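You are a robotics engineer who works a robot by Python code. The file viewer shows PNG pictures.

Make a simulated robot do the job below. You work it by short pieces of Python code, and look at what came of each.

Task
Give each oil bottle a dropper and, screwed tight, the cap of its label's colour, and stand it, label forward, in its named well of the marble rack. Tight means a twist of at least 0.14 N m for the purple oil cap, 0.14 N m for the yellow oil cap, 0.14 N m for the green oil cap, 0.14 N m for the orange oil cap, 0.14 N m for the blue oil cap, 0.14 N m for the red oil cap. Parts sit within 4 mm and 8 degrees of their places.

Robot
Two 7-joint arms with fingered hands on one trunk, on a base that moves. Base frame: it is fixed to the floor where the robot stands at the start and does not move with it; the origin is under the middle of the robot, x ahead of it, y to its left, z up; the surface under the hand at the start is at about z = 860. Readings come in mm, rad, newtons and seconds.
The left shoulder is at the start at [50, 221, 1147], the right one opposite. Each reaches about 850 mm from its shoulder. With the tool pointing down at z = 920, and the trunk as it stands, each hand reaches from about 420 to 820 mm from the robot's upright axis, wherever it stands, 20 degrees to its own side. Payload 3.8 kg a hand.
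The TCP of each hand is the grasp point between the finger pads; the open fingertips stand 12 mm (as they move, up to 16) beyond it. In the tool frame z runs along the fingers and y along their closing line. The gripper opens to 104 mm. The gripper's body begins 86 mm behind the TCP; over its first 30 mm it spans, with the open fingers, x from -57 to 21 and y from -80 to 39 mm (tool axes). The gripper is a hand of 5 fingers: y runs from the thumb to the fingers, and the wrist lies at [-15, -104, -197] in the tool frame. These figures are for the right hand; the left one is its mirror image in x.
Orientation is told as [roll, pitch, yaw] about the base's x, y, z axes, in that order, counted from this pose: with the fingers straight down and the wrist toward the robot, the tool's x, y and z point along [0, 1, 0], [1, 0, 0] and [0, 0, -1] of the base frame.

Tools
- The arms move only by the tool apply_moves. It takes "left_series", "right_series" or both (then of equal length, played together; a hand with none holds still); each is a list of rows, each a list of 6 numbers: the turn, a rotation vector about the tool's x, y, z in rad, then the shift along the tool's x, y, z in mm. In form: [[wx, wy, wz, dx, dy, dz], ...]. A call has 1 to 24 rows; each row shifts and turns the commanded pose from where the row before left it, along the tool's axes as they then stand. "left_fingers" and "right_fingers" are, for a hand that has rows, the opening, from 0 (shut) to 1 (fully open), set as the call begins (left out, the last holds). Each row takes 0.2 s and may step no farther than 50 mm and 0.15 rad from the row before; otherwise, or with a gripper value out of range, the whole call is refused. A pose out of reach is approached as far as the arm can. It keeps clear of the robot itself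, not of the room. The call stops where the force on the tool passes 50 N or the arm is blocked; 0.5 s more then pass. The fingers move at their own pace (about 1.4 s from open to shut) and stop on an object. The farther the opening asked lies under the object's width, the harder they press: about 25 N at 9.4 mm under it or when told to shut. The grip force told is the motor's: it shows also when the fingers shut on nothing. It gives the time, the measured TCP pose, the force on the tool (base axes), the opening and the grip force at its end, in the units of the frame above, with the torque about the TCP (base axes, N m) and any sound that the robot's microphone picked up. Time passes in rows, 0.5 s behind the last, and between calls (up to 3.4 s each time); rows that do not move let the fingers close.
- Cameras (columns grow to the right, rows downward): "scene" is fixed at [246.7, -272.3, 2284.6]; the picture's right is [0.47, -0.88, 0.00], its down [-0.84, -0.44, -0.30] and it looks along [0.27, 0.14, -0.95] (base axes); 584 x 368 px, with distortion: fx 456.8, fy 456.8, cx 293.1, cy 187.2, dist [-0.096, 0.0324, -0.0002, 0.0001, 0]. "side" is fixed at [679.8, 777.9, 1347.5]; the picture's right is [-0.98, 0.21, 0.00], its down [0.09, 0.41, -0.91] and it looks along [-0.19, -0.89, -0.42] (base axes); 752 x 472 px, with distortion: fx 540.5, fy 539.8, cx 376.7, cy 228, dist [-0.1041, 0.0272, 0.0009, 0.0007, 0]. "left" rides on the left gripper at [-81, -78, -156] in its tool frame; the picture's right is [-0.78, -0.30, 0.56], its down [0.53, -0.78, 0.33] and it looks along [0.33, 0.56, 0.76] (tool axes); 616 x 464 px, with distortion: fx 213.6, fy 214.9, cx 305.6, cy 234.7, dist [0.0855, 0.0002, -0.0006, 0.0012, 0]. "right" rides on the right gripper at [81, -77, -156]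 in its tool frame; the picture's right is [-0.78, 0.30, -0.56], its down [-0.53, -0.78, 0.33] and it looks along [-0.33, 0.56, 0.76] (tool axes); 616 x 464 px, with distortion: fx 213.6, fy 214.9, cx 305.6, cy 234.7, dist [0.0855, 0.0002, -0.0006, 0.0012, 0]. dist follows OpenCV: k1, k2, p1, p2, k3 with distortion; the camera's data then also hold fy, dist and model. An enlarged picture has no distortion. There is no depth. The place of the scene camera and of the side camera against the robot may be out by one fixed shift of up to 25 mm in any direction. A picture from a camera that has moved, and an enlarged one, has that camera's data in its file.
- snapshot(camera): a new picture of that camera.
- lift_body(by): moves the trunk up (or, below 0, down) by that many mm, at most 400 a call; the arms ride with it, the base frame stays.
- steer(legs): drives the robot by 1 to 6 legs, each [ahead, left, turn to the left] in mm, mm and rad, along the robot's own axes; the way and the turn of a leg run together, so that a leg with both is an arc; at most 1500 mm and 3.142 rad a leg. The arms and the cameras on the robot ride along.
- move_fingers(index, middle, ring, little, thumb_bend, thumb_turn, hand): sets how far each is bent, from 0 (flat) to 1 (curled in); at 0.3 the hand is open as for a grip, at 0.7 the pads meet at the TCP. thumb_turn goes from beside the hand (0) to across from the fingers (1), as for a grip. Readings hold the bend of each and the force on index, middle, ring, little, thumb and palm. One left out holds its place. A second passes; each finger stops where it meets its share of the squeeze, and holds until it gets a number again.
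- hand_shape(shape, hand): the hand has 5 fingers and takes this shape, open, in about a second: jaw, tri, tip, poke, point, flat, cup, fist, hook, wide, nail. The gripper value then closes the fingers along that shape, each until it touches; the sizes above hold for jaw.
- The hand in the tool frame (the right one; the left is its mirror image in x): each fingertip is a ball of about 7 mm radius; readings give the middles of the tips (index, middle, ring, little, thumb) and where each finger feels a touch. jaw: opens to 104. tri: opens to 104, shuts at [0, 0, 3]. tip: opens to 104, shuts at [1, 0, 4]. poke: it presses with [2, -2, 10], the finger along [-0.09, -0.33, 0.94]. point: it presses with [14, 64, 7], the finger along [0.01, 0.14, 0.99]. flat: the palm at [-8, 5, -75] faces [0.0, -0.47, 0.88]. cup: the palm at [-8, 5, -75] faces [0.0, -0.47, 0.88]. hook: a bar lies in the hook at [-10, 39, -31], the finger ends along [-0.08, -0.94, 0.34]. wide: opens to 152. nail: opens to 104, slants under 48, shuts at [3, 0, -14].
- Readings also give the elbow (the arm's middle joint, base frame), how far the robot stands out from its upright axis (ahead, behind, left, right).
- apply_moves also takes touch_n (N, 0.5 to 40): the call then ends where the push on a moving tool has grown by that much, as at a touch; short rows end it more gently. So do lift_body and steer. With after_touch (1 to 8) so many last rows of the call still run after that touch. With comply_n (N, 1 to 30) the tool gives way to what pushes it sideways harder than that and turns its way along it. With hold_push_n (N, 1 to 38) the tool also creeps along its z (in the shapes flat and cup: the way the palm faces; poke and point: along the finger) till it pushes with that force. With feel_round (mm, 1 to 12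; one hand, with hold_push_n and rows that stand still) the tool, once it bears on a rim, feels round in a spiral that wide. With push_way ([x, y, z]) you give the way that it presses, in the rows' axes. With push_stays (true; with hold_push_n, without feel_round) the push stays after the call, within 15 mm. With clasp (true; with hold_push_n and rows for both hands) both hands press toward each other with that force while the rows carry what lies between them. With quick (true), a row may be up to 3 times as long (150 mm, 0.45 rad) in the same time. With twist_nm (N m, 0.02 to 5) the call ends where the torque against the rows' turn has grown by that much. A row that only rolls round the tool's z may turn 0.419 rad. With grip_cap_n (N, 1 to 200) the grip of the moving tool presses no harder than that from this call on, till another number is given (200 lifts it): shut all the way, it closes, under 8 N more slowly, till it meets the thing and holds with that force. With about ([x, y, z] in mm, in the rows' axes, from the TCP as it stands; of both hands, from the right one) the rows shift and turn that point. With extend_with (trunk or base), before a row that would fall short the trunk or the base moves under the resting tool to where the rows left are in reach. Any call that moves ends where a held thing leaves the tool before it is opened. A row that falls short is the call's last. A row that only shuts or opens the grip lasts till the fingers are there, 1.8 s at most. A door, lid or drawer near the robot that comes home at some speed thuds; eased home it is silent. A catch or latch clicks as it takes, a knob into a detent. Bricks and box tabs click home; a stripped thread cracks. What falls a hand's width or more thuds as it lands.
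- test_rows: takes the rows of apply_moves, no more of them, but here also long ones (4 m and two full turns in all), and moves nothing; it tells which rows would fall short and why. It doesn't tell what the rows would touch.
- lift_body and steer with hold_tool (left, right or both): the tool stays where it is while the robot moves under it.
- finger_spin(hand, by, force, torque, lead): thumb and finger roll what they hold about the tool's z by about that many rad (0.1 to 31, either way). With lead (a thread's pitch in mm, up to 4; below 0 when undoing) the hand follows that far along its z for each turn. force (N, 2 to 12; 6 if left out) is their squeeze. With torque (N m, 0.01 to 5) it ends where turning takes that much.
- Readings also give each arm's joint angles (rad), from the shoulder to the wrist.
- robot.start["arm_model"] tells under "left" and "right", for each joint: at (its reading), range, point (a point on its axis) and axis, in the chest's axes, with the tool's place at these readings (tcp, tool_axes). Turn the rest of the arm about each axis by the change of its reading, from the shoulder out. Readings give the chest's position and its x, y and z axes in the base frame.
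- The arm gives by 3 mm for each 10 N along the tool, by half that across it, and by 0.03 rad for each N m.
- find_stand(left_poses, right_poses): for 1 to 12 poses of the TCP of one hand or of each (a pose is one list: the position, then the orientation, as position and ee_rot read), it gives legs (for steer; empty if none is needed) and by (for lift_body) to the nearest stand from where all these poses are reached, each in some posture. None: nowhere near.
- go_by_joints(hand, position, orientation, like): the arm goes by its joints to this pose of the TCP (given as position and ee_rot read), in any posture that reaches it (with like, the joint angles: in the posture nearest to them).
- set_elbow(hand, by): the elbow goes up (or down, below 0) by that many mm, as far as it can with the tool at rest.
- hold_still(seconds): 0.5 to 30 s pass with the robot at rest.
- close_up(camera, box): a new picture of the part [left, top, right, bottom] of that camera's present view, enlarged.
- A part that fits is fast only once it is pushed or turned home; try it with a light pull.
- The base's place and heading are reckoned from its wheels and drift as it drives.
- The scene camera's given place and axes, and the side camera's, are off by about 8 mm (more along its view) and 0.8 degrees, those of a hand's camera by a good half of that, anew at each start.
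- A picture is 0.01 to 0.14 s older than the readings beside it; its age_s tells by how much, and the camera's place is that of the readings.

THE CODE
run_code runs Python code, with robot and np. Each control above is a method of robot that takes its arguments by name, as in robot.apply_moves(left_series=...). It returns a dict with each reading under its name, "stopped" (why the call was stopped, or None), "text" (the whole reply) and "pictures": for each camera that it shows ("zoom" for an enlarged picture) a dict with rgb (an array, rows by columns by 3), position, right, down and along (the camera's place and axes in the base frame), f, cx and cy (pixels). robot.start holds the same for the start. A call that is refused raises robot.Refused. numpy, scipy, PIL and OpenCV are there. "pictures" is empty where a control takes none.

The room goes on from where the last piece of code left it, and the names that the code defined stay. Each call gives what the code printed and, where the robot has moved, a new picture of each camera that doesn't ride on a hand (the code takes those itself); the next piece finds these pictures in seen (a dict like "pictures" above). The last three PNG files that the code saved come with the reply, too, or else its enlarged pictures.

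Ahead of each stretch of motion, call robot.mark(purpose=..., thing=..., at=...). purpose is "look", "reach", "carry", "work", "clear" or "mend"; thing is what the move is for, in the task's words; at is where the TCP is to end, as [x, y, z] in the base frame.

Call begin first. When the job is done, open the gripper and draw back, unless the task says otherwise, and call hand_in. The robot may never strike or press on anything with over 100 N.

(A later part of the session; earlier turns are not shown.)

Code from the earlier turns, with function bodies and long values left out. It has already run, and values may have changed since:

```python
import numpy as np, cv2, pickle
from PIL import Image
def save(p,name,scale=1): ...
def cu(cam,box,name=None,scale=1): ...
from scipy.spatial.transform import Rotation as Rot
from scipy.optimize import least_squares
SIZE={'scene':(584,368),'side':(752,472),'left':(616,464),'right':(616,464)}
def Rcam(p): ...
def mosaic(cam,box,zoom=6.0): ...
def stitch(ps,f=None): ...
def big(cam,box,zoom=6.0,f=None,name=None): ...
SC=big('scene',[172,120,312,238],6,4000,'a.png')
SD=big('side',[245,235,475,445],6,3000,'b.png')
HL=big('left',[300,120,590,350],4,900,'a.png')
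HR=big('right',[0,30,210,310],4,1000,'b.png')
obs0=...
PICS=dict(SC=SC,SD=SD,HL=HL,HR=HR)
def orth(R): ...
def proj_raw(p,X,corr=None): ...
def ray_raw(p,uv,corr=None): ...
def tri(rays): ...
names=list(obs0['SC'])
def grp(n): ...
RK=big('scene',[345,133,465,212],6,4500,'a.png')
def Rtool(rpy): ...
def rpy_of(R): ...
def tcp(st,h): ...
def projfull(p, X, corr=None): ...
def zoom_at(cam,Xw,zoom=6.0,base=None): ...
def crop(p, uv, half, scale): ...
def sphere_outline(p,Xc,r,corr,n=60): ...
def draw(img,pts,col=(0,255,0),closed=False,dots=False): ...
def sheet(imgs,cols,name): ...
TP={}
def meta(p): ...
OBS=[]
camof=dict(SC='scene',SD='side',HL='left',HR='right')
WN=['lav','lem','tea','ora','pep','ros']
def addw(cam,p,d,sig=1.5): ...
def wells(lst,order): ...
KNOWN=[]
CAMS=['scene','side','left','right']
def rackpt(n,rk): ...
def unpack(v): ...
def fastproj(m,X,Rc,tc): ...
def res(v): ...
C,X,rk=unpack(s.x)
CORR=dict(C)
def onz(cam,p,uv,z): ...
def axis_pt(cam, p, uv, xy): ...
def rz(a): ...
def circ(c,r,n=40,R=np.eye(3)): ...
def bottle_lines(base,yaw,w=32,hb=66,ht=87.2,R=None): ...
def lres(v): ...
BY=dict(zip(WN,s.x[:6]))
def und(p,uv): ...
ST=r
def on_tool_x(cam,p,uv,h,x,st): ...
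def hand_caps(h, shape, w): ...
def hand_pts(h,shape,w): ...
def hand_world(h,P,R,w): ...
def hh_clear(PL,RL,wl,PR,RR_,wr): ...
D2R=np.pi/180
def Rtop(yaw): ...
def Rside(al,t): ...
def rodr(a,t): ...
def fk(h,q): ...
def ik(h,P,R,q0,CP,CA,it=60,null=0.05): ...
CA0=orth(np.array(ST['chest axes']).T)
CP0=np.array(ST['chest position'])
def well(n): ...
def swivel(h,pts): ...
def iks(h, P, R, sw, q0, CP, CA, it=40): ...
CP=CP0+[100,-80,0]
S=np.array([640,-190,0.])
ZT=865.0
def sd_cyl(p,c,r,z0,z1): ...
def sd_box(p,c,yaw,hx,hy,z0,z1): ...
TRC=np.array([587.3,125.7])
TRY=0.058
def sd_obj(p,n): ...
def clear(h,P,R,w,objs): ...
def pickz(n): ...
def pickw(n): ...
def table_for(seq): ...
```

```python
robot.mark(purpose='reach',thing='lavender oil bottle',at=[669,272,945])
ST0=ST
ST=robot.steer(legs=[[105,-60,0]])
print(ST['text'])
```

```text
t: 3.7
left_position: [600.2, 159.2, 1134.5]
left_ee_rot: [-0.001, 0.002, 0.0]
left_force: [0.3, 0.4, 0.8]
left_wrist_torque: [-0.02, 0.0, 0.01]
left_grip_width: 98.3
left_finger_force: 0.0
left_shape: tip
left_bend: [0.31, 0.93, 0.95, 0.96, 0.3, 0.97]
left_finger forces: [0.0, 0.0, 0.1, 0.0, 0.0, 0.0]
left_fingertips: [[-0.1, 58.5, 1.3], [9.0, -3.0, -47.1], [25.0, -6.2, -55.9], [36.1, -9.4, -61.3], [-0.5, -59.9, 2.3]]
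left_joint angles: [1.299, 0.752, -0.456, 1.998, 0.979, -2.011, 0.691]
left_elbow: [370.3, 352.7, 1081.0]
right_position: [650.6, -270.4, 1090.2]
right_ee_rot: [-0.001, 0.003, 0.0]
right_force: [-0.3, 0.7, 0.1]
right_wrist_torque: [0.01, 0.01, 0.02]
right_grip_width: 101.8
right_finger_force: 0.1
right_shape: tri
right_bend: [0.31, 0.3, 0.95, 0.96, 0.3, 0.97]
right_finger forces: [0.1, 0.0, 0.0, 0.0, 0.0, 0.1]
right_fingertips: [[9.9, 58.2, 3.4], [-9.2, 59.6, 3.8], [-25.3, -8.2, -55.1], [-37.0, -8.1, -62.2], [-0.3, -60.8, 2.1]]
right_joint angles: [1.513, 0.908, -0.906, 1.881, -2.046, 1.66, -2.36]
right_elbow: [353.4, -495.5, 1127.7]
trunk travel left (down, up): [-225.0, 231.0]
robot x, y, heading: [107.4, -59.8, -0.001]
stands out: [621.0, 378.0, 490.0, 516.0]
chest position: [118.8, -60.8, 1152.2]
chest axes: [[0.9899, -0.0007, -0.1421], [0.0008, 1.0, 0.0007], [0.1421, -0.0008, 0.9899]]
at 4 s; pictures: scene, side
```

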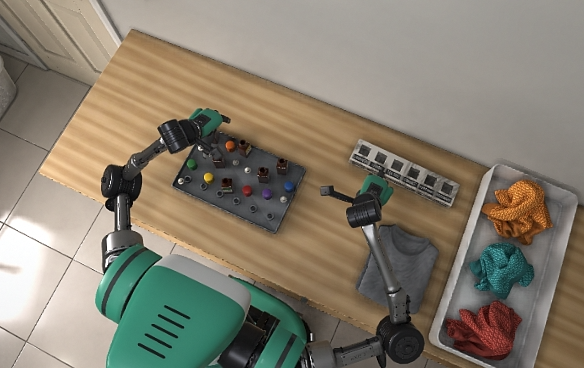

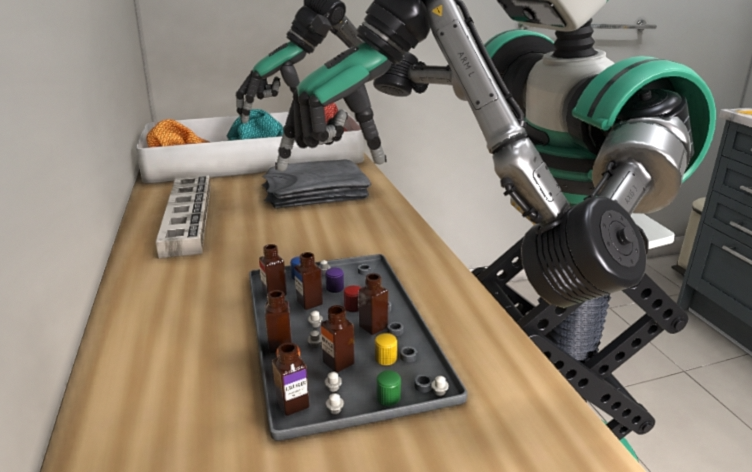

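```python
from scipy.ndimage import map_coordinates, gaussian_filter
_base={}
def fresh(): _base.clear()
def basepic(cam):
    if cam not in _base: _base[cam]=robot.snapshot(camera=cam)['pictures'][cam]
    return _base[cam]
def campose(cam,p):
    Rn=orth(Rcam(p)); cn=np.array(p['position'],float); k=CORR[cam]
    return cn+Rn.T@k[3:], Rot.from_rotvec(k[:3]).as_matrix().T@Rn
def look(cam,Xw,half=25,n=300,up=(0,0,1),halfy=None):
    Xw=np.array(Xw,float); b=basepic(cam); c,Rc=campose(cam,b); halfy=halfy or half
    d=Xw-c; D=np.linalg.norm(d); d/=D
    if (Rc@d)[2]<0.3: return None
    rt=np.cross(d,up); rt/=np.linalg.norm(rt); dn=np.cross(d,rt); Rv=np.array([rt,dn,d]); f=n/2*D/half; ny=int(round(n*halfy/half))
    cs=np.array([Xw+rt*half*i+dn*halfy*j for i in(-1,1) for j in(-1,1)]+[Xw])
    uv=projfull(b,cs,CORR[cam]); W,H=SIZE[cam]
    if not(0<uv[-1,0]<W and 0<uv[-1,1]<H): return None
    lo=np.clip(uv.min(0)-2,0,[W,H]); hi=np.clip(uv.max(0)+2,0,[W,H])
    zm=min(6.0,W/(hi[0]-lo[0]),H/(hi[1]-lo[1])); zm=max(zm,1.05); w,h=W/zm,H/zm; m=(lo+hi)/2
    l=min(max(0,m[0]-w/2),W-w); t=min(max(0,m[1]-h/2),H-h)
    z=robot.close_up(camera=cam,box=[float(l),float(t),float(l+w),float(t+h)])['pictures']['zoom']
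    c,Rc=campose(cam,z)
    Kz=np.array([[z['f'],0,z['cx']],[0,z['f'],z['cy']],[0,0,1]]); Kv=np.array([[f,0,n/2],[0,f,ny/2],[0,0,1]])
    Hm=Kz@Rc@Rv.T@np.linalg.inv(Kv)
    rgb=cv2.warpPerspective(z['rgb'],Hm,(n,ny),flags=cv2.INTER_CUBIC|cv2.WARP_INVERSE_MAP)
    return dict(rgb=rgb,c=c,R=Rv,f=f,cx=n/2,cy=ny/2,cam=cam,H=Hm,z=meta(z),D=D,zf=z['f'])
def vproj(v,Xw):
    x=(np.atleast_2d(Xw)-v['c'])@v['R'].T; return np.c_[v['f']*x[:,0]/x[:,2]+v['cx'],v['f']*x[:,1]/x[:,2]+v['cy']]
def vray(v,uv):
    d=v['R'].T@np.array([(uv[0]-v['cx'])/v['f'],(uv[1]-v['cy'])/v['f'],1.]); return v['c'],d/np.linalg.norm(d)
def vz(v,uv,z): c,d=vray(v,uv); return c+d*(z-c[2])/d[2]
def v2z(v,uv): x=v['H']@[uv[0],uv[1],1]; return x[:2]/x[2]
def sil(v,solids,step=4):
    # outline (points, outward normals) of a union of convex point sets
    h,w=v['rgb'].shape[:2]; s=3; pad=100; m=np.zeros(((h+2*pad)*s,(w+2*pad)*s),np.uint8)
    for P in solids:
        q=(vproj(v,P)+pad)*s; cv2.fillConvexPoly(m,cv2.convexHull(np.round(q*8).astype(np.int32)),255,cv2.LINE_8,3)
    cs,_=cv2.findContours(m,cv2.RETR_EXTERNAL,cv2.CHAIN_APPROX_NONE); c=max(cs,key=len)[:,0].astype(float)
    c=gaussian_filter(c,(3,0),mode='wrap'); t=np.roll(c,-5,0)-np.roll(c,5,0); t/=np.linalg.norm(t,axis=1)[:,None]+1e-9
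    nrm=np.c_[-t[:,1],t[:,0]]
    if ((c-c.mean(0))*nrm).sum()<0: nrm=-nrm
    return (c/s-pad)[::step*s],nrm[::step*s]
def frus(c,prof,R=np.eye(3)): return np.vstack([circ(c+R@[0,0,z],r,48,R) for z,r in prof])
def model(kind,P,R=np.eye(3)):
    # P: reference point (mouth centre, cap top, dropper tip, ring top); list of outlines, each a list of solids
    if kind=='b': return [[frus(P,[(0,7.75)],R)],[frus(P,[(0,10.7),(-1,11.0),(-6,11.0)],R)]]
    if kind=='c': return [[frus(P,[(0,6),(-0.6,13.6),(-2.0,14.4),(-3,14.8),(-31,14.8)],R)]]
    if kind=='d': return [[frus(P,[(0,1.5),(-3.8,6.3),(-13,6.4)],R),frus(P,[(-12.9,10.45),(-14.9,10.45)],R),frus(P,[(-14.9,7.35),(-22.5,7.3),(-24,6.4)],R)]]
    if kind=='r': return [[frus(P,[(0,8.0)],R)],[frus(P,[(0,11.4)],R)]]
def gradimg(v,sg=1.2):
    g=np.sqrt(v['rgb'].astype(float)+4); g=gaussian_filter(g,(sg,sg,0)); return np.gradient(g,axis=1),np.gradient(g,axis=0)
def escore(G,pts,nr,cap=0.25):
    e=0
    for k in range(3):
        e=e+(map_coordinates(G[0][...,k],[pts[...,1],pts[...,0]],order=1)*nr[...,0]+map_coordinates(G[1][...,k],[pts[...,1],pts[...,0]],order=1)*nr[...,1])**2
    e=np.sqrt(e); return e/(e+cap)
def align(v,outs,rng=20,keep=None):
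    pts,nr=map(np.vstack,zip(*[sil(v,o) for o in outs]))
    if keep is not None: k=keep(pts,nr); pts,nr=pts[k],nr[k]
    best=np.zeros(2)
    for st,rg,sg in ((2,rng,2.2),(0.5,3,1.3),(0.125,0.75,1.3)):
        G=gradimg(v,sg); a=np.arange(-rg,rg+1e-6,st); sh=np.stack(np.meshgrid(a,a),-1).reshape(-1,2)+best
        sc=escore(G,pts[None]+sh[:,None],nr[None]).mean(1); best=sh[sc.argmax()]
    return best,sc.max(),pts+best
def measure(cam,n,P=None,half=None,rng=40,kind=None,R=np.eye(3),keep=None):
    kind=kind or grp(n); P=X[n] if P is None else P; half=half or dict(b=24,c=34,d=26,r=22)[kind]
    v=look(cam,P-R@[0,0,dict(b=2,c=15,d=12,r=2)[kind]],half,240,up=(0,0,1) if cam!='scene' else (1,0,0))
    if v is None: return None
    sh,sc,pts=align(v,model(kind,P,R),rng,keep); uv=vproj(v,P)[0]+sh
    im=v['rgb'].copy(); draw(im,pts,dots=True); cv2.putText(im,'%s %s %.2f'%(cam,n,sc),(3,14),0,0.5,(0,255,255),1)
    return dict(v=v,uv=uv,sc=sc,im=im,P=vz(v,uv,P[2]),n=n,cam=cam,ray=vray(v,uv))
fresh(); M1=[m for m in [measure('left',n) for n in names] if m]
for m in M1: print(m['n'],round(m['sc'],2),(m['P']-X[m['n']]).round(1))
sheet([m['im'] for m in M1],6,'a.png')
```

```text
lav 0.74 [ 2.9 -1.6  0. ]
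lem 0.69 [ 2.8 -2.2  0. ]
ora 0.72 [ 2.9 -1.7  0. ]
tea 0.66 [ 3.  -1.3  0. ]
pep 0.63 [ 3.3 -1.4  0. ]
ros 0.71 [ 2.9 -1.9  0. ]
c_ora 0.79 [ 4.2 -0.4  0. ]
c_tea 0.52 [ 2.9 -0.4  0. ]
c_lem 0.8 [ 3.  -0.4  0. ]
c_ros 0.75 [ 3.8 -1.1  0. ]
c_lav 0.65 [ 2.9 -1.6  0. ]
c_pep 0.74 [ 3.4 -2.1  0. ]
d1 0.74 [3.5 0.5 0. ]
d2 0.78 [3.3 0.2 0. ]
d3 0.82 [ 3.2 -0.5  0. ]
d4 0.86 [ 3.2 -1.4  0. ]
d5 0.89 [2.4 1.1 0. ]
d6 0.89 [ 2.7 -1.7  0. ]
r1 0.82 [ 2.6 -1.1  0. ]
r2 0.83 [ 2.9 -1.2  0. ]
r3 0.8 [ 2.9 -1.3  0. ]
r4 0.82 [ 3.  -1.5  0. ]
r5 0.81 [ 3.  -1.3  0. ]
r6 0.77 [ 3.  -1.4  0. ]
at 4 s; pictures: a.png
```

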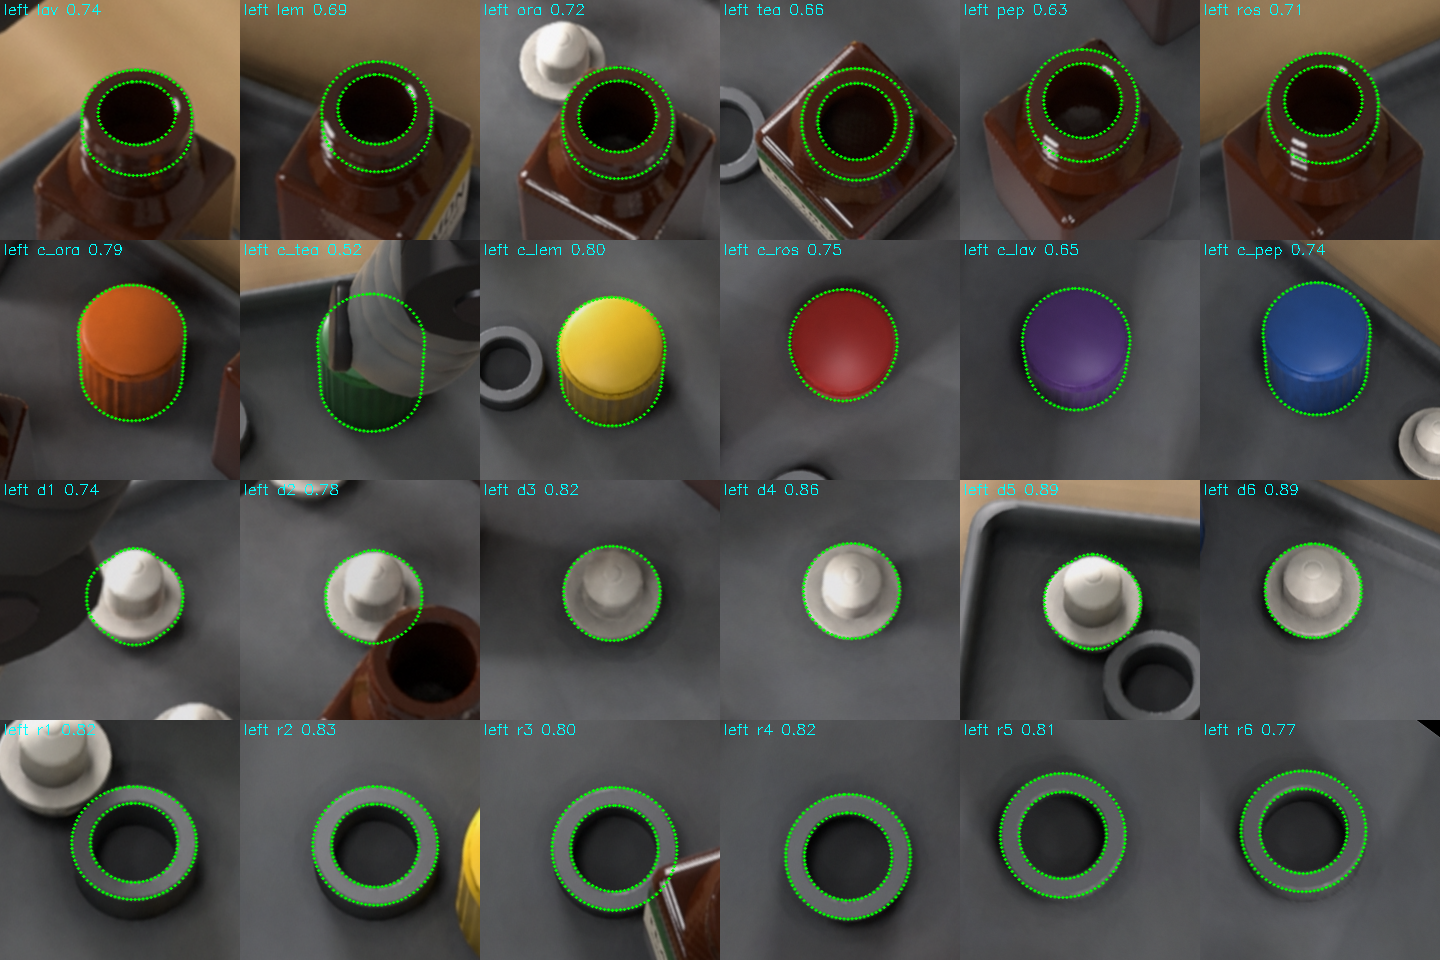

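```python
def view_from(cam,z,Xw,half,n=240,up=(0,0,1)):
    c,Rc=campose(cam,z); d=Xw-c; D=np.linalg.norm(d); d/=D
    rt=np.cross(d,up); rt/=np.linalg.norm(rt); dn=np.cross(d,rt); Rv=np.array([rt,dn,d]); f=n/2*D/half
    Kz=np.array([[z['f'],0,z['cx']],[0,z['f'],z['cy']],[0,0,1]]); Kv=np.array([[f,0,n/2],[0,f,n/2],[0,0,1]])
    Hm=Kz@Rc@Rv.T@np.linalg.inv(Kv)
    rgb=cv2.warpPerspective(z['rgb'],Hm,(n,n),flags=cv2.INTER_CUBIC|cv2.WARP_INVERSE_MAP)
    return dict(rgb=rgb,c=c,R=Rv,f=f,cx=n/2,cy=n/2,cam=cam,H=Hm,z=meta(z),D=D,zf=z['f'])
_model=model
def model(kind,P,R=np.eye(3)):
    if kind=='w': return [[np.array([[i*17.2,j*17.2,0] for i in(-1,1) for j in(-1,1)])@rz(rk[2]).T+P]]
    return _model(kind,P,R)
def fitview(v,n,P,kind,rng=12,R=np.eye(3),keep=None):
    sh,sc,pts=align(v,model(kind,P,R),rng,keep); uv=vproj(v,P)[0]+sh
    im=v['rgb'].copy(); draw(im,pts,dots=True); cv2.putText(im,'%s %s %.2f'%(v['cam'],n,sc),(3,14),0,0.5,(0,255,255),1)
    return dict(v=v,uv=uv,sc=sc,im=im,P=vz(v,uv,P[2]),n=n,cam=v['cam'],ray=vray(v,uv))
M0=[]
for k,o in obs0.items():
    for n in o:
        kind=grp(n); v=view_from(camof[k],PICS[k],X[n]-[0,0,dict(b=2,c=15,d=12,r=2)[kind]],dict(b=24,c=34,d=26,r=22)[kind],up=(1,0,0) if k=='SC' else (0,0,1))
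        M0.append(fitview(v,n,X[n],kind))
def wellP(n): return well(n)+[0,0,rk[3]]
def mwell(cam,n,rng=24):
    v=look(cam,wellP(n),34,240,up=(1,0,0) if cam=='scene' else (0,0,1))
    return None if v is None else fitview(v,'W'+n,wellP(n),'w',rng)
MW=[m for m in [mwell('right',n) for n in WN] if m]
MWs=[fitview(view_from('scene',RK,wellP(n),34,up=(1,0,0)),'W'+n,wellP(n),'w') for n in WN]
MR1=[m for m in [measure('right',n) for n in names] if m]
sheet([m['im'] for m in MW+MWs+MR1],6,'a.png')
print([(m['cam'][:2],m['n'],round(m['sc'],2)) for m in M0])
print([(m['n'],(m['P']-wellP(m['n'][1:])).round(1)) for m in MW+MWs])
```

```text
[('sc', 'lav', np.float64(0.75)), ('sc', 'lem', np.float64(0.76)), ('sc', 'ora', np.float64(0.7)), ('sc', 'tea', np.float64(0.69)), ('sc', 'pep', np.float64(0.71)), ('sc', 'ros', np.float64(0.7)), ('sc', 'c_ora', np.float64(0.82)), ('sc', 'c_tea', np.float64(0.77)), ('sc', 'c_lem', np.float64(0.82)), ('sc', 'c_ros', np.float64(0.78)), ('sc', 'c_lav', np.float64(0.74)), ('sc', 'c_pep', np.float64(0.76)), ('sc', 'd1', np.float64(0.88)), ('sc', 'd2', np.float64(0.79)), ('sc', 'd3', np.float64(0.86)), ('sc', 'd4', np.float64(0.88)), ('sc', 'd5', np.float64(0.85)), ('sc', 'd6', np.float64(0.89)), ('sc', 'r1', np.float64(0.86)), ('sc', 'r2', np.float64(0.85)), ('sc', 'r3', np.float64(0.84)), ('sc', 'r4', np.float64(0.84)), ('sc', 'r5', np.float64(0.82)), ('sc', 'r6', np.float64(0.8)), ('si', 'lav', np.float64(0.74)), ('si', 'lem', np.float64(0.72)), ('si', 'ora', np.float64(0.74)), ('si', 'tea', np.float64(0.74)), ('si', 'pep', np.float64(0.77)), ('si', 'ros', np.float64(0.77)), ('si', 'c_tea', np.float64(0.68)), ('si', 'c_lem', np.float64(0.83)), ('si', 'c_ros', np.float64(0.59)), ('si', 'c_lav', np.float64(0.66)), ('si', 'd1', np.float64(0.87)), ('si',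 'd2', np.float64(0.87)), ('si', 'd3', np.float64(0.69)), ('si', 'd4', np.float64(0.83)), ('si', 'd5', np.float64(0.85)), ('si', 'd6', np.float64(0.6)), ('si', 'r1', np.float64(0.71)), ('si', 'r2', np.float64(0.78)), ('si', 'r3', np.float64(0.77)), ('si', 'r6', np.float64(0.67)), ('le', 'lav', np.float64(0.69)), ('le', 'lem', np.float64(0.66)), ('le', 'ora', np.float64(0.64)), ('le', 'tea', np.float64(0.63)), ('le', 'pep', np.float64(0.6)), ('le', 'ros', np.float64(0.71)), ('le', 'c_ora', np.float64(0.72)), ('le', 'c_tea', np.float64(0.67)), ('le', 'c_lem', np.float64(0.77)), ('le', 'c_ros', np.float64(0.73)), ('le', 'c_lav', np.float64(0.62)), ('le', 'c_pep', np.float64(0.71)), ('le', 'd1', np.float64(0.79)), ('le', 'd2', np.float64(0.8)), ('le', 'd3', np.float64(0.8)), ('le', 'd4', np.float64(0.83)), ('le', 'd5', np.float64(0.87)), ('le', 'd6', np.float64(0.85)), ('le', 'r1', np.float64(0.77)), ('le', 'r2', np.float64(0.79)), ('le', 'r3', np.float64(0.77)), ('le', 'r4', np.float64(0.78)), ('le', 'r5', np.float64(0.77)), ('le', 'r6', np.float64(0.75)), ('ri', 'pep', np.float64(0.75)), ('ri', 'ros', np.float64(0.78)), ('ri', 'c_lav', np.float64(0.74)), ('ri', 'c_pep', np.float64(0.76)), ('ri', 'd4', np.float64(0.82)), ('ri', 'd6', np.float64(0.89)), ('ri', 'r5', np.float64(0.79)), ('ri', 'r6', np.float64(0.78))]
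[('Wlav', array([ 0.1, -1.1,  0. ])), ('Wlem', array([ 0.2, -0.7,  0. ])), ('Wtea', array([ 0.3, -0.5,  0. ])), ('Wora', array([ 1. , -0.3,  0. ])), ('Wpep', array([0.4, 0.1, 0. ])), ('Wros', array([ 0.5, -0.2,  0. ])), ('Wlav', array([-0.4,  0.7,  0. ])), ('Wlem', array([-0.4,  0.8,  0. ])), ('Wtea', array([-0.4,  0.7,  0. ])), ('Wora', array([-0.5,  0.6,  0. ])), ('Wpep', array([-0.5,  0.5,  0. ])), ('Wros', array([-0.6,  0.4, -0. ]))]
at 4 s; pictures: a.png
```

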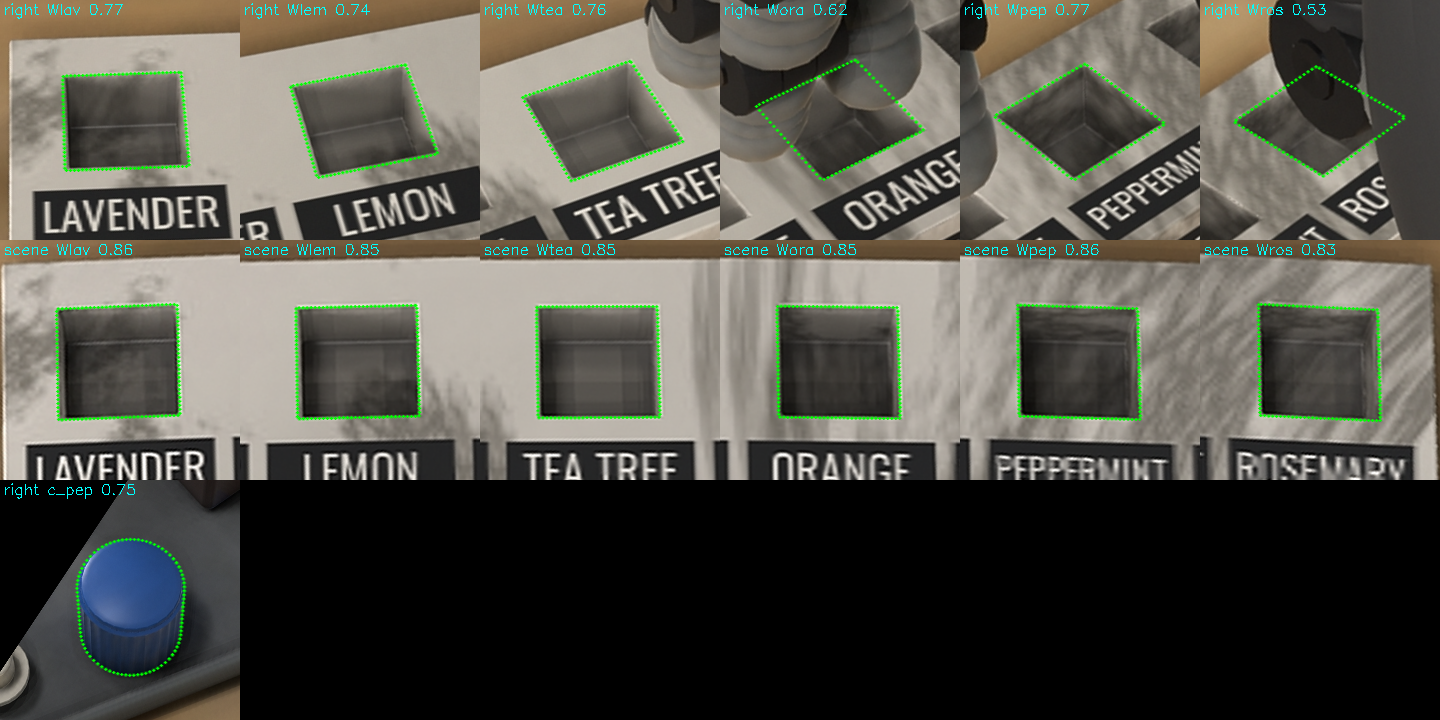

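```python
def mkobs(cam,z,uv,name,view,sig,P=None,nuis=True):
    d=np.array([(uv[0]-z['cx'])/z['f'],(uv[1]-z['cy'])/z['f'],1.]); d/=np.linalg.norm(d)
    return dict(cam=cam,cn=np.array(z['position'],float),Rn=orth(Rcam(z)),d=d,name=name,view=view,sig=sig,P=P,nuis=nuis)
def mobs(m,view,sig=0.25,name=None): return mkobs(m['cam'],m['v']['z'],v2z(m['v'],m['uv']),name or m['n'],view,sig)
O=[]
for m in M0: O.append(mobs(m,m['cam']+'0' if m['cam'] in('left','right') else None,0.3))
for m in MWs: O.append(mobs(m,None,0.35))
for cam,z,n,uv,sg in OBS:
    if n not in X: O.append(mkobs(cam,z,uv,n,cam+'0' if cam in('left','right') else None,0.6))
for (cam,z,P,uv,sg),key in zip(KNOWN,TP): O.append(mkobs(cam,z,uv,None,None if cam in('left','right') else 'prepoint',1.0,P))
O+=[mobs(m,'left1') for m in M1 if m['n']!='c_tea']+[mobs(m,'right1',0.35) for m in MW if m['n'] not in('Wora','Wros')]+[mobs(m,'right1') for m in MR1]
FREE={}   # extra free points: name -> start value
BAS=dict(off=np.zeros(3),nu={})
def ba(verbose=True):
    global CORR,X,rk
    views=sorted({o['view'] for o in O if o['view'] not in(None,'prepoint')}); fr=list(FREE)
    N=len(O); ci=np.array([CAMS.index(o['cam']) for o in O]); vi=np.array([views.index(o['view']) if o['view'] in views else len(views) for o in O])
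    cn=np.array([o['cn'] for o in O]);Rn=np.array([o['Rn'] for o in O]);d=np.array([o['d'] for o in O]);sig=np.array([o['sig'] for o in O])
    pre=np.array([o['view'] in('left0','right0') for o in O]); prep=np.array([o['view']=='prepoint' for o in O])
    e1=np.cross(d,[0.01,1,0]);e1/=np.linalg.norm(e1,axis=1)[:,None];e2=np.cross(d,e1)
    un=sorted({o['name'] for o in O if o['name']}); ni=np.array([un.index(o['name']) if o['name'] else -1 for o in O]); PK=np.array([o['P'] if o['P'] is not None else np.zeros(3) for o in O])
    def unp(v):
        C=v[:24].reshape(4,6); zs=dict(zip('bcdr',v[24:28])); k=v[28:38]; off=v[38:41]; a=41
        Xs={n:np.r_[v[a+2*i:a+2*i+2],zs[grp(n)]] for i,n in enumerate(names)}; a+=2*len(names)
        F={n:v[a+3*i:a+3*i+3] for i,n in enumerate(fr)}; a+=3*len(fr)
        return C,Xs,k,off,F,v[a:].reshape(-1,6)
    def res(v):
        C,Xs,k,off,F,nu=unp(v)
        def pt(n):
            if n in Xs: return Xs[n]
            if n in F: return F[n]
            if n[0]=='W': i=WN.index(n[1:]); return np.array([k[0]+np.sin(k[2])*i*k[5],k[1]-np.cos(k[2])*i*k[5],k[3]])
            return rackpt(n,k)
        U=np.array([pt(n) for n in un]); P=np.where(ni[:,None]>=0,U[ni],PK); Ro=rz(off[2]); o0=np.array([600,0,0.]); t=np.r_[off[:2],0]
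        P=np.where(pre[:,None],(P-o0-t)@Ro+o0,P); P=np.where(prep[:,None],(P-o0)@Ro.T+o0+t,P)
        x=np.einsum('nij,nj->ni',Rn,P-cn); nn=np.r_[nu,np.zeros((1,6))][vi]
        x=x-nn[:,3:]-np.cross(nn[:,:3],x)
        Rc=Rot.from_rotvec(C[:,:3]).as_matrix(); x=np.einsum('nji,nj->ni',Rc[ci],x-C[ci,3:])
        r=np.c_[(x*e1).sum(1),(x*e2).sum(1)]/sig[:,None]
        pr=np.r_[(C/np.array([[.01]*3+[12]*3]*2+[[.005]*3+[3,3,6]]*2)).ravel(),off/[4,4,0.005],(nu/[.0015,.0015,.0015,.4,.4,.4]).ravel(),(k[4]-860)/1.0]
        return np.r_[r.ravel(),pr]
    v0=np.r_[np.concatenate([CORR[c] for c in CAMS]),X['lav'][2],X['c_lav'][2],X['d1'][2],X['r1'][2],rk,BAS['off'],np.concatenate([X[n][:2] for n in names]),np.array([FREE[n] for n in fr]).ravel(),np.concatenate([BAS['nu'].get(w,np.zeros(6)) for w in views])]
    s=least_squares(res,v0,x_scale='jac',loss='soft_l1',f_scale=1.5,max_nfev=40); C,Xs,k,off,F,nu=unp(s.x)
    CORR={c:C[i] for i,c in enumerate(CAMS)}; X=Xs; rk=k; FREE.update(F); BAS['off']=off; BAS['nu']=dict(zip(views,nu))
    r=np.linalg.norm(s.fun[:2*N].reshape(-1,2),axis=1); sd=np.sqrt(np.diag(np.linalg.inv(s.jac.T@s.jac+1e-9*np.eye(len(s.x)))))
    if verbose:
        print('rms',np.sqrt((r**2).mean()).round(2),'worst',[(O[i]['cam'],O[i]['view'],O[i]['name'],round(float(r[i]),1)) for i in np.argsort(-r)[:5]])
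        for i,c in enumerate(CAMS): print(c,np.degrees(C[i,:3]),C[i,3:],'sd',sd[6*i+3:6*i+6].round(1))
        print('z',s.x[24:28],sd[24:28],'off',off,'rack',rk)
        for w in views[-4:]: print(w,(BAS['nu'][w][:3]*1000).round(1),BAS['nu'][w][3:].round(2))
ba()
print({n:X[n][:2].round(1).tolist() for n in names})
```

```text
rms 0.66 worst [('scene', None, 'Wlem', 1.7), ('scene', None, 'w_pep_FL', 1.6), ('side', 'prepoint', None, 1.5), ('scene', None, 'Wtea', 1.4), ('scene', None, 'w_tea_BR', 1.4)]
scene [ 0.039 -0.787  0.081] [ 7.046 -4.323  6.626] sd [3.1 3.5 2.9]
side [-0.389  0.132 -0.087] [0.875 8.614 8.816] sd [1.9 1.  2.1]
left [ 0.362 -0.037  0.094] [-0.502  0.596  3.494] sd [0.7 0.6 0.8]
right [-0.188 -0.175 -0.201] [-2.044  0.464  9.039] sd [0.8 0.9 0.8]
z [950.945 897.303 890.129 875.428] [0.717 0.82  0.829 0.877] off [ 2.972 -1.642  0.   ] rack [ 858.69  -199.299    0.018  893.64   860.344   58.051   34.315   47.555   31.481   32.616]
left0 [0.1 0.3 0.4] [0.23 0.24 0.5 ]
left1 [-0.  -0.4 -0.3] [-0.26 -0.1  -0.45]
right0 [-0.9 -1.  -1.1] [-0.14  0.15  0.53]
right1 [0.7 1.2 0.7] [ 0.27 -0.18 -0.4 ]
{'lav': [671.5, 270.0], 'lem': [679.3, 151.0], 'ora': [605.6, 204.3], 'tea': [543.2, 134.0], 'pep': [627.9, 50.5], 'ros': [681.1, 11.3], 'c_ora': [670.6, 201.7], 'c_tea': [555.6, 281.6], 'c_lem': [541.5, 207.4], 'c_ros': [562.4, 75.4], 'c_lav': [582.4, 13.7], 'c_pep': [636.0, -36.9], 'd1': [623.0, 289.9], 'd2': [619.4, 251.4], 'd3': [631.3, 159.6], 'd4': [625.7, 111.1], 'd5': [491.2, 286.3], 'd6': [593.3, -40.1], 'r1': [507.5, 271.5], 'r2': [510.9, 211.6], 'r3': [514.3, 151.7], 'r4': [517.8, 91.7], 'r5': [521.2, 31.9], 'r6': [524.6, -28.1]}
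at 4 s; pictures: none, as the robot has not moved
```

```python
from scipy.spatial.transform import Slerp
LEFT=set(names)|{'rim','rack','table','shirt'}
def pose(h): return tcp(ST,h)
def path(h,wps,v=42,w=0.14,rnd=35,n=None,start=None,ease=True,slow_end=1.0):
    # smooth poses through waypoints [(P,R),...]; corners rounded by rnd mm; R may be None (spread between its neighbours)
    P0,R0_=start or pose(h); Ps=[np.array(P0,float)]+[np.array(p,float) for p,_ in wps]; Rs=[R0_]+[r for _,r in wps]
    L=np.r_[0,np.cumsum([max(np.linalg.norm(b-a),1e-3) for a,b in zip(Ps,Ps[1:])])]
    idx=[i for i,r in enumerate(Rs) if r is not None]; sl=Slerp(L[idx],Rot.from_matrix([Rs[i] for i in idx]))
    N=1200; s=np.linspace(0,L[-1],N); P=np.c_[[np.interp(s,L,[p[k] for p in Ps]) for k in range(3)]].T
    for i in range(1,len(Ps)-1):
        r=min(rnd,(L[i]-L[i-1])*(0.5 if i>1 else 0.6),(L[i+1]-L[i])*(0.5 if i<len(Ps)-2 else 0.6))
        a=Ps[i]+(Ps[i-1]-Ps[i])/(L[i]-L[i-1])*r; b=Ps[i]+(Ps[i+1]-Ps[i])/(L[i+1]-L[i])*r
        k=np.abs(s-L[i])<r; t=((s[k]-L[i]+r)/(2*r))[:,None]; P[k]=(1-t)**2*a+2*t*(1-t)*Ps[i]+t*t*b
    Q=sl(np.clip(s,0,L[idx[-1]]))
    dc=np.maximum(np.linalg.norm(np.diff(P,axis=0),axis=1)/v,(Q[:-1].inv()*Q[1:]).magnitude()/w)+1e-9; c=np.r_[0,np.cumsum(dc)]; T=c[-1]
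    def prof(n):
        sp=np.ones(n)
        if ease:
            for i,f in enumerate((0.35,0.7)):
                if i<n: sp[i]=min(sp[i],f)
            for i,f in enumerate((0.25*slow_end,0.55*slow_end,0.85)):
                if i<n: sp[n-1-i]=min(sp[n-1-i],f)
        return sp
    if n is None:
        n=1
        while prof(n).sum()<T: n+=1
    sp=prof(n); u=np.cumsum(sp)/sp.sum()*T; ss=np.interp(u,c,s)
    Pn=np.c_[[np.interp(ss,s,P[:,k]) for k in range(3)]].T; Rn=sl(np.clip(ss,0,L[idx[-1]])).as_matrix()
    return [(P0,R0_)]+list(zip(Pn,Rn))
def rows_of(ps): return [[float(x) for x in np.r_[Rot.from_matrix(Ra.T@Rb).as_rotvec(),Ra.T@(Pb-Pa)]] for (Pa,Ra),(Pb,Rb) in zip(ps,ps[1:])]
def dense(ps,k=4):
    out=[ps[0]]
    for (Pa,Ra),(Pb,Rb) in zip(ps,ps[1:]):
        rv=Rot.from_matrix(Ra.T@Rb).as_rotvec()
        for t in np.arange(1,k+1)/k: out.append((Pa+(Pb-Pa)*t,Ra@Rot.from_rotvec(rv*t).as_matrix()))
    return out
def check(pl=None,pr=None,wl=40,wr=40,skipl=(),skipr=(),loadl=None,loadr=None):
    n=max(len(pl or []),len(pr or [])); pl_=dense(pl or [pose('left')]*n); pr_=dense(pr or [pose('right')]*n); out={}
    for h,ps,w,sk,on,ld in (('left',pl_,wl,skipl,pl,loadl),('right',pr_,wr,skipr,pr,loadr)):
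        if not on: continue
        objs=LEFT-set(sk); c=[clear(h,P,R,w,objs) for P,R in ps]; i=int(np.argmin([x[0] for x in c])); out[h]=(round(float(c[i][0]),1),c[i][1],i/4)
        if ld is not None:
            c=[min(((sd_obj(ld[0]@R.T+P,o)-ld[1]).min(),o) for o in objs-{'table'}) for P,R in ps]; i=int(np.argmin([x[0] for x in c])); out[h+' load']=(round(float(c[i][0]),1),c[i][1],i/4)
    c=[hh_clear(a[0],a[1],wl,b[0],b[1],wr) for a,b in zip(pl_,pr_)]; i=int(np.argmin(c)); out['hands']=(round(float(c[i]),1),i/4); out['rows']=n-1
    return out
def test(pl=None,pr=None):
    kw={}
    if pl: kw['left_series']=rows_of(pl)[:24]
    if pr: kw['right_series']=rows_of(pr)[:24]
    return robot.test_rows(**kw)['text']
def yaw_of(R): return np.degrees(np.arctan2(R[1,1],R[0,1]))
def show(hs=('left','right')):
    if ST.get('stopped'): print('STOPPED:',ST['stopped'])
    known=('t:','left_','right_','trunk','robot x','stands','chest')
    for l in ST['text'].split('\n'):
        if l and not l.startswith(known): print('  >',l)
    for h in hs:
        P,R=pose(h); print(h,P,'rpy',np.degrees(ST[h+'_ee_rot']).round(1),'F',ST[h+'_force'],'T',ST[h+'_wrist_torque'],'w',ST[h+'_grip_width'],'ff',ST[h+'_finger forces'],'\n    q',np.round(ST[h+'_joint angles'],2),'el',ST[h+'_elbow'],'tips',[ST[h+'_fingertips'][i] for i in ((0,4) if h=='left' else (0,1,4))])
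def do(r):
    global ST
    ST=r; fresh(); return r
def run(pl=None,pr=None,fl=None,fr=None,**kw):
    if pl is not None: kw['left_series']=rows_of(pl) if isinstance(pl[0],tuple) else pl
    if pr is not None: kw['right_series']=rows_of(pr) if isinstance(pr[0],tuple) else pr
    if fl is not None: kw['left_fingers']=fl
    if fr is not None: kw['right_fingers']=fr
    do(robot.apply_moves(**kw))
    for h,p in (('left',pl),('right',pr)):
        if p is not None and isinstance(p[0],tuple):
            P,R=pose(h); print(h,'off aim',(P-p[-1][0]).round(1),np.degrees(Rot.from_matrix(R@p[-1][1].T).as_rotvec()).round(2))
    return ST
def mark(pu,th,at): robot.mark(purpose=pu,thing=th,at=[float(round(a,1)) for a in at])
S=np.array([660,-195,0.]); AL=-35; TL=56
pl=path('left',[(X['lav']+[0,0,70],Rtop(-100)),(X['lav']+[0,0,32],Rtop(-105))])
print(check(pl,wl=60),test(pl))
def chest(): return np.array(ST['chest position']),orth(np.array(ST['chest axes']).T)
for nm,P,R in [('wait',S+[-35,-55,1030],Rside(AL,TL)),('spot',S+[0,0,912],Rside(AL,TL)),('lav',well('lav')+[0,0,917],Rside(-89,TL)),('ros',well('ros')+[0,0,917],Rside(-89,TL))]:
    for sw in (40,60,80):
        q,e,pts=iks('right',P,R,sw*D2R,[1.0,0.6,-1.0,1.6,0.2,-1.0,2.0],*chest()); print(nm,sw,round(e,3),q.round(2),pts[3].round())
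```

```text
{'left': (30.0, 'lav', 16.0), 'hands': (214.0, 0.0), 'rows': 16} every row is in reach
left fingertips at the last pose, as now bent (base frame): [[656.0, 216.0, 981.0], [680.0, 273.0, 1030.0], [697.0, 273.0, 1038.0], [708.0, 272.0, 1045.0], [686.0, 330.0, 981.0]]
wait 40 0.0 [ 0.28  0.73 -0.01  2.38  0.58 -1.21  1.55] [ 217. -476.  934.]
wait 60 0.0 [ 0.32  1.06 -0.13  2.38  0.63 -1.04  1.83] [ 212. -535. 1009.]
wait 80 0.0 [ 0.64  1.39 -0.52  2.38  0.62 -0.86  2.14] [ 212. -566. 1099.]
spot 40 0.0 [ 0.25  0.63 -0.34  2.16  0.23 -0.93  1.66] [ 212. -446.  909.]
spot 60 0.0 [ 0.46  0.92 -0.62  2.16  0.19 -0.87  2.03] [ 240. -503.  972.]
spot 80 0.0 [ 0.94  1.12 -1.17  2.16  0.13 -0.82  2.41] [ 274. -533. 1049.]
lav 40 0.0 [ 1.08  0.04 -0.79  0.99 -0.44 -1.43  2.52] [ 407. -273.  991.]
lav 60 0.0 [ 1.23  0.14 -1.1   0.99 -0.14 -1.47  2.67] [ 423. -297. 1021.]
lav 80 0.0 [ 1.4   0.19 -1.43  0.99  0.15 -1.47  2.83] [ 437. -310. 1059.]
ros 40 0.0 [ 0.95  0.52 -0.49  1.11 -0.2  -1.04  2.24] [ 364. -416.  986.]
ros 60 0.0 [ 1.1   0.67 -0.86  1.11  0.01 -1.06  2.44] [ 366. -447. 1022.]
ros 80 0.0 [ 1.32  0.76 -1.31  1.11  0.21 -1.04  2.64] [ 374. -464. 1066.]
at 4 s; pictures: scene, side
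```

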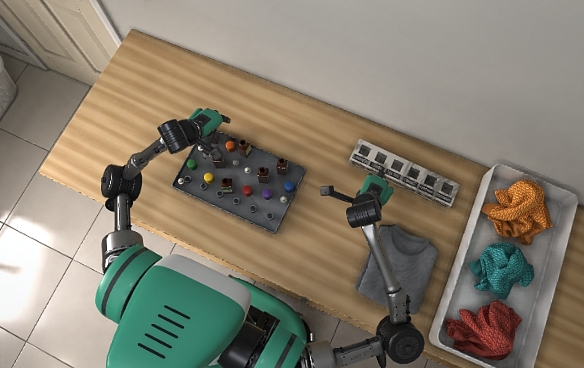

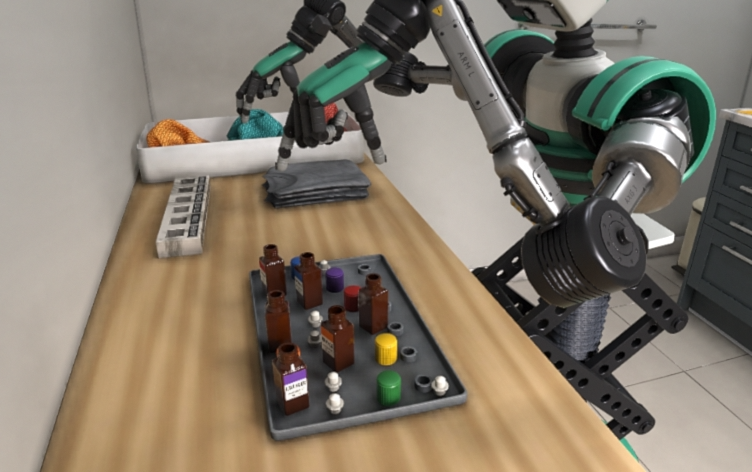

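```python
for rows in ([[0,0,0,0,0,0]],[[0,0,0,0,0,100]],[[0,0,0.8,0,80,100]],[[0,0,0.8,0,0,100]]):
    print(rows,robot.test_rows(left_series=rows)['text'])
P,R=pose('left'); print(P+np.array(ST['left_fingertips'])@R.T)
```

```text
[[0, 0, 0, 0, 0, 0]] every row is in reach
left fingertips at the last pose, as now bent (base frame): [[657.0, 161.0, 1133.0], [596.0, 170.0, 1182.0], [592.0, 186.0, 1190.0], [590.0, 197.0, 1197.0], [539.0, 161.0, 1133.0]]
[[0, 0, 0, 0, 0, 100]] every row is in reach
left fingertips at the last pose, as now bent (base frame): [[657.0, 161.0, 1033.0], [596.0, 170.0, 1082.0], [592.0, 186.0, 1090.0], [590.0, 197.0, 1097.0], [539.0, 161.0, 1033.0]]
[[0, 0, 0.8, 0, 80, 100]] every row is in reach
left fingertips at the last pose, as now bent (base frame): [[720.0, 120.0, 1033.0], [684.0, 170.0, 1082.0], [692.0, 184.0, 1090.0], [699.0, 193.0, 1097.0], [637.0, 204.0, 1033.0]]
[[0, 0, 0.8, 0, 0, 100]] every row is in reach
left fingertips at the last pose, as now bent (base frame): [[640.0, 120.0, 1033.0], [604.0, 170.0, 1082.0], [612.0, 184.0, 1090.0], [619.0, 193.0, 1097.0], [557.0, 205.0, 1033.0]]
[[ 658.697  159.099 1133.083]
 [ 597.294  168.247 1181.597]
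 [ 594.112  184.256 1190.387]
 [ 590.923  195.361 1195.783]
 [ 540.296  158.698 1132.32 ]]
at 4 s; pictures: scene, side
```

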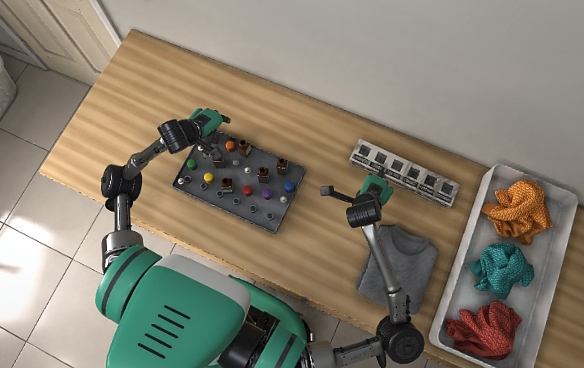

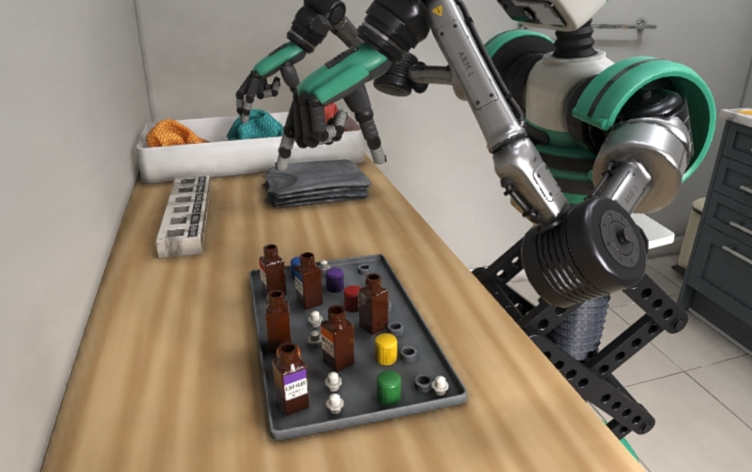

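```python
mark('reach','lavender oil bottle',X['lav']+[0,0,-6])
run(pl,fl=0.42); show(['left'])
M=[m for m in [measure('left',n,rng=24) for n in names if n in LEFT] if m]
print([(m['n'],round(m['sc'],2),(m['P']-X[m['n']])[:2].round(1).tolist()) for m in M])
sheet([m['im'] for m in M],6,'a.png')
v=look('side',pose('left')[0]+[0,0,10],80,700); Image.fromarray(v['rgb']).save('b.png')
```

```text
left off aim [-0.9  2.1  0.6] [ 0.15 -0.34 -0.02]
  > left joints allow a turn about the tool's z of: [0.175, -4.538]
left [670.6 272.1 983.5] rpy [   0.3    0.2 -105. ] F [-0.4, -0.2, 0.2] T [0.02, -0.02, -0.03] w 43.2 ff [0.1, 0.0, 0.0, 0.0, 0.0, 0.1] 
    q [ 1.47  0.69 -0.82  0.81  1.67 -1.96 -1.65] el [391.5, 328.6, 1108.4] tips [[-0.5, 29.2, 3.4], [-0.1, -29.9, 2.4]]
[('lav', np.float64(0.68), [-0.9, -0.9]), ('lem', np.float64(0.3), [2.1, 9.0]), ('ora', np.float64(0.75), [-0.4, -0.5]), ('tea', np.float64(0.73), [-0.2, -0.5]), ('pep', np.float64(0.73), [-0.2, -0.4]), ('ros', np.float64(0.73), [-0.3, -0.3]), ('c_ora', np.float64(0.83), [-0.5, -1.1]), ('c_tea', np.float64(0.72), [-0.4, -1.1]), ('c_lem', np.float64(0.83), [-0.2, -1.0]), ('c_ros', np.float64(0.66), [-0.1, -0.4]), ('c_lav', np.float64(0.64), [0.1, -0.7]), ('c_pep', np.float64(0.63), [-3.8, -5.5]), ('d1', np.float64(0.9), [-0.6, -1.2]), ('d2', np.float64(0.88), [-0.6, -1.3]), ('d3', np.float64(0.66), [-0.4, -0.8]), ('d4', np.float64(0.84), [-0.3, -0.8]), ('d5', np.float64(0.9), [-0.1, -1.4]), ('d6', np.float64(0.65), [0.2, -0.8]), ('r1', np.float64(0.78), [0.1, -1.0]), ('r2', np.float64(0.8), [0.0, -0.9]), ('r3', np.float64(0.78), [0.1, -0.8]), ('r4', np.float64(0.32), [-4.3, -5.1]), ('r5', np.float64(0.45), [-0.1, -0.8]), ('r6', np.float64(0.6), [0.2, -0.5])]
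at 7 s; pictures: scene, side, a.png, b.png
```

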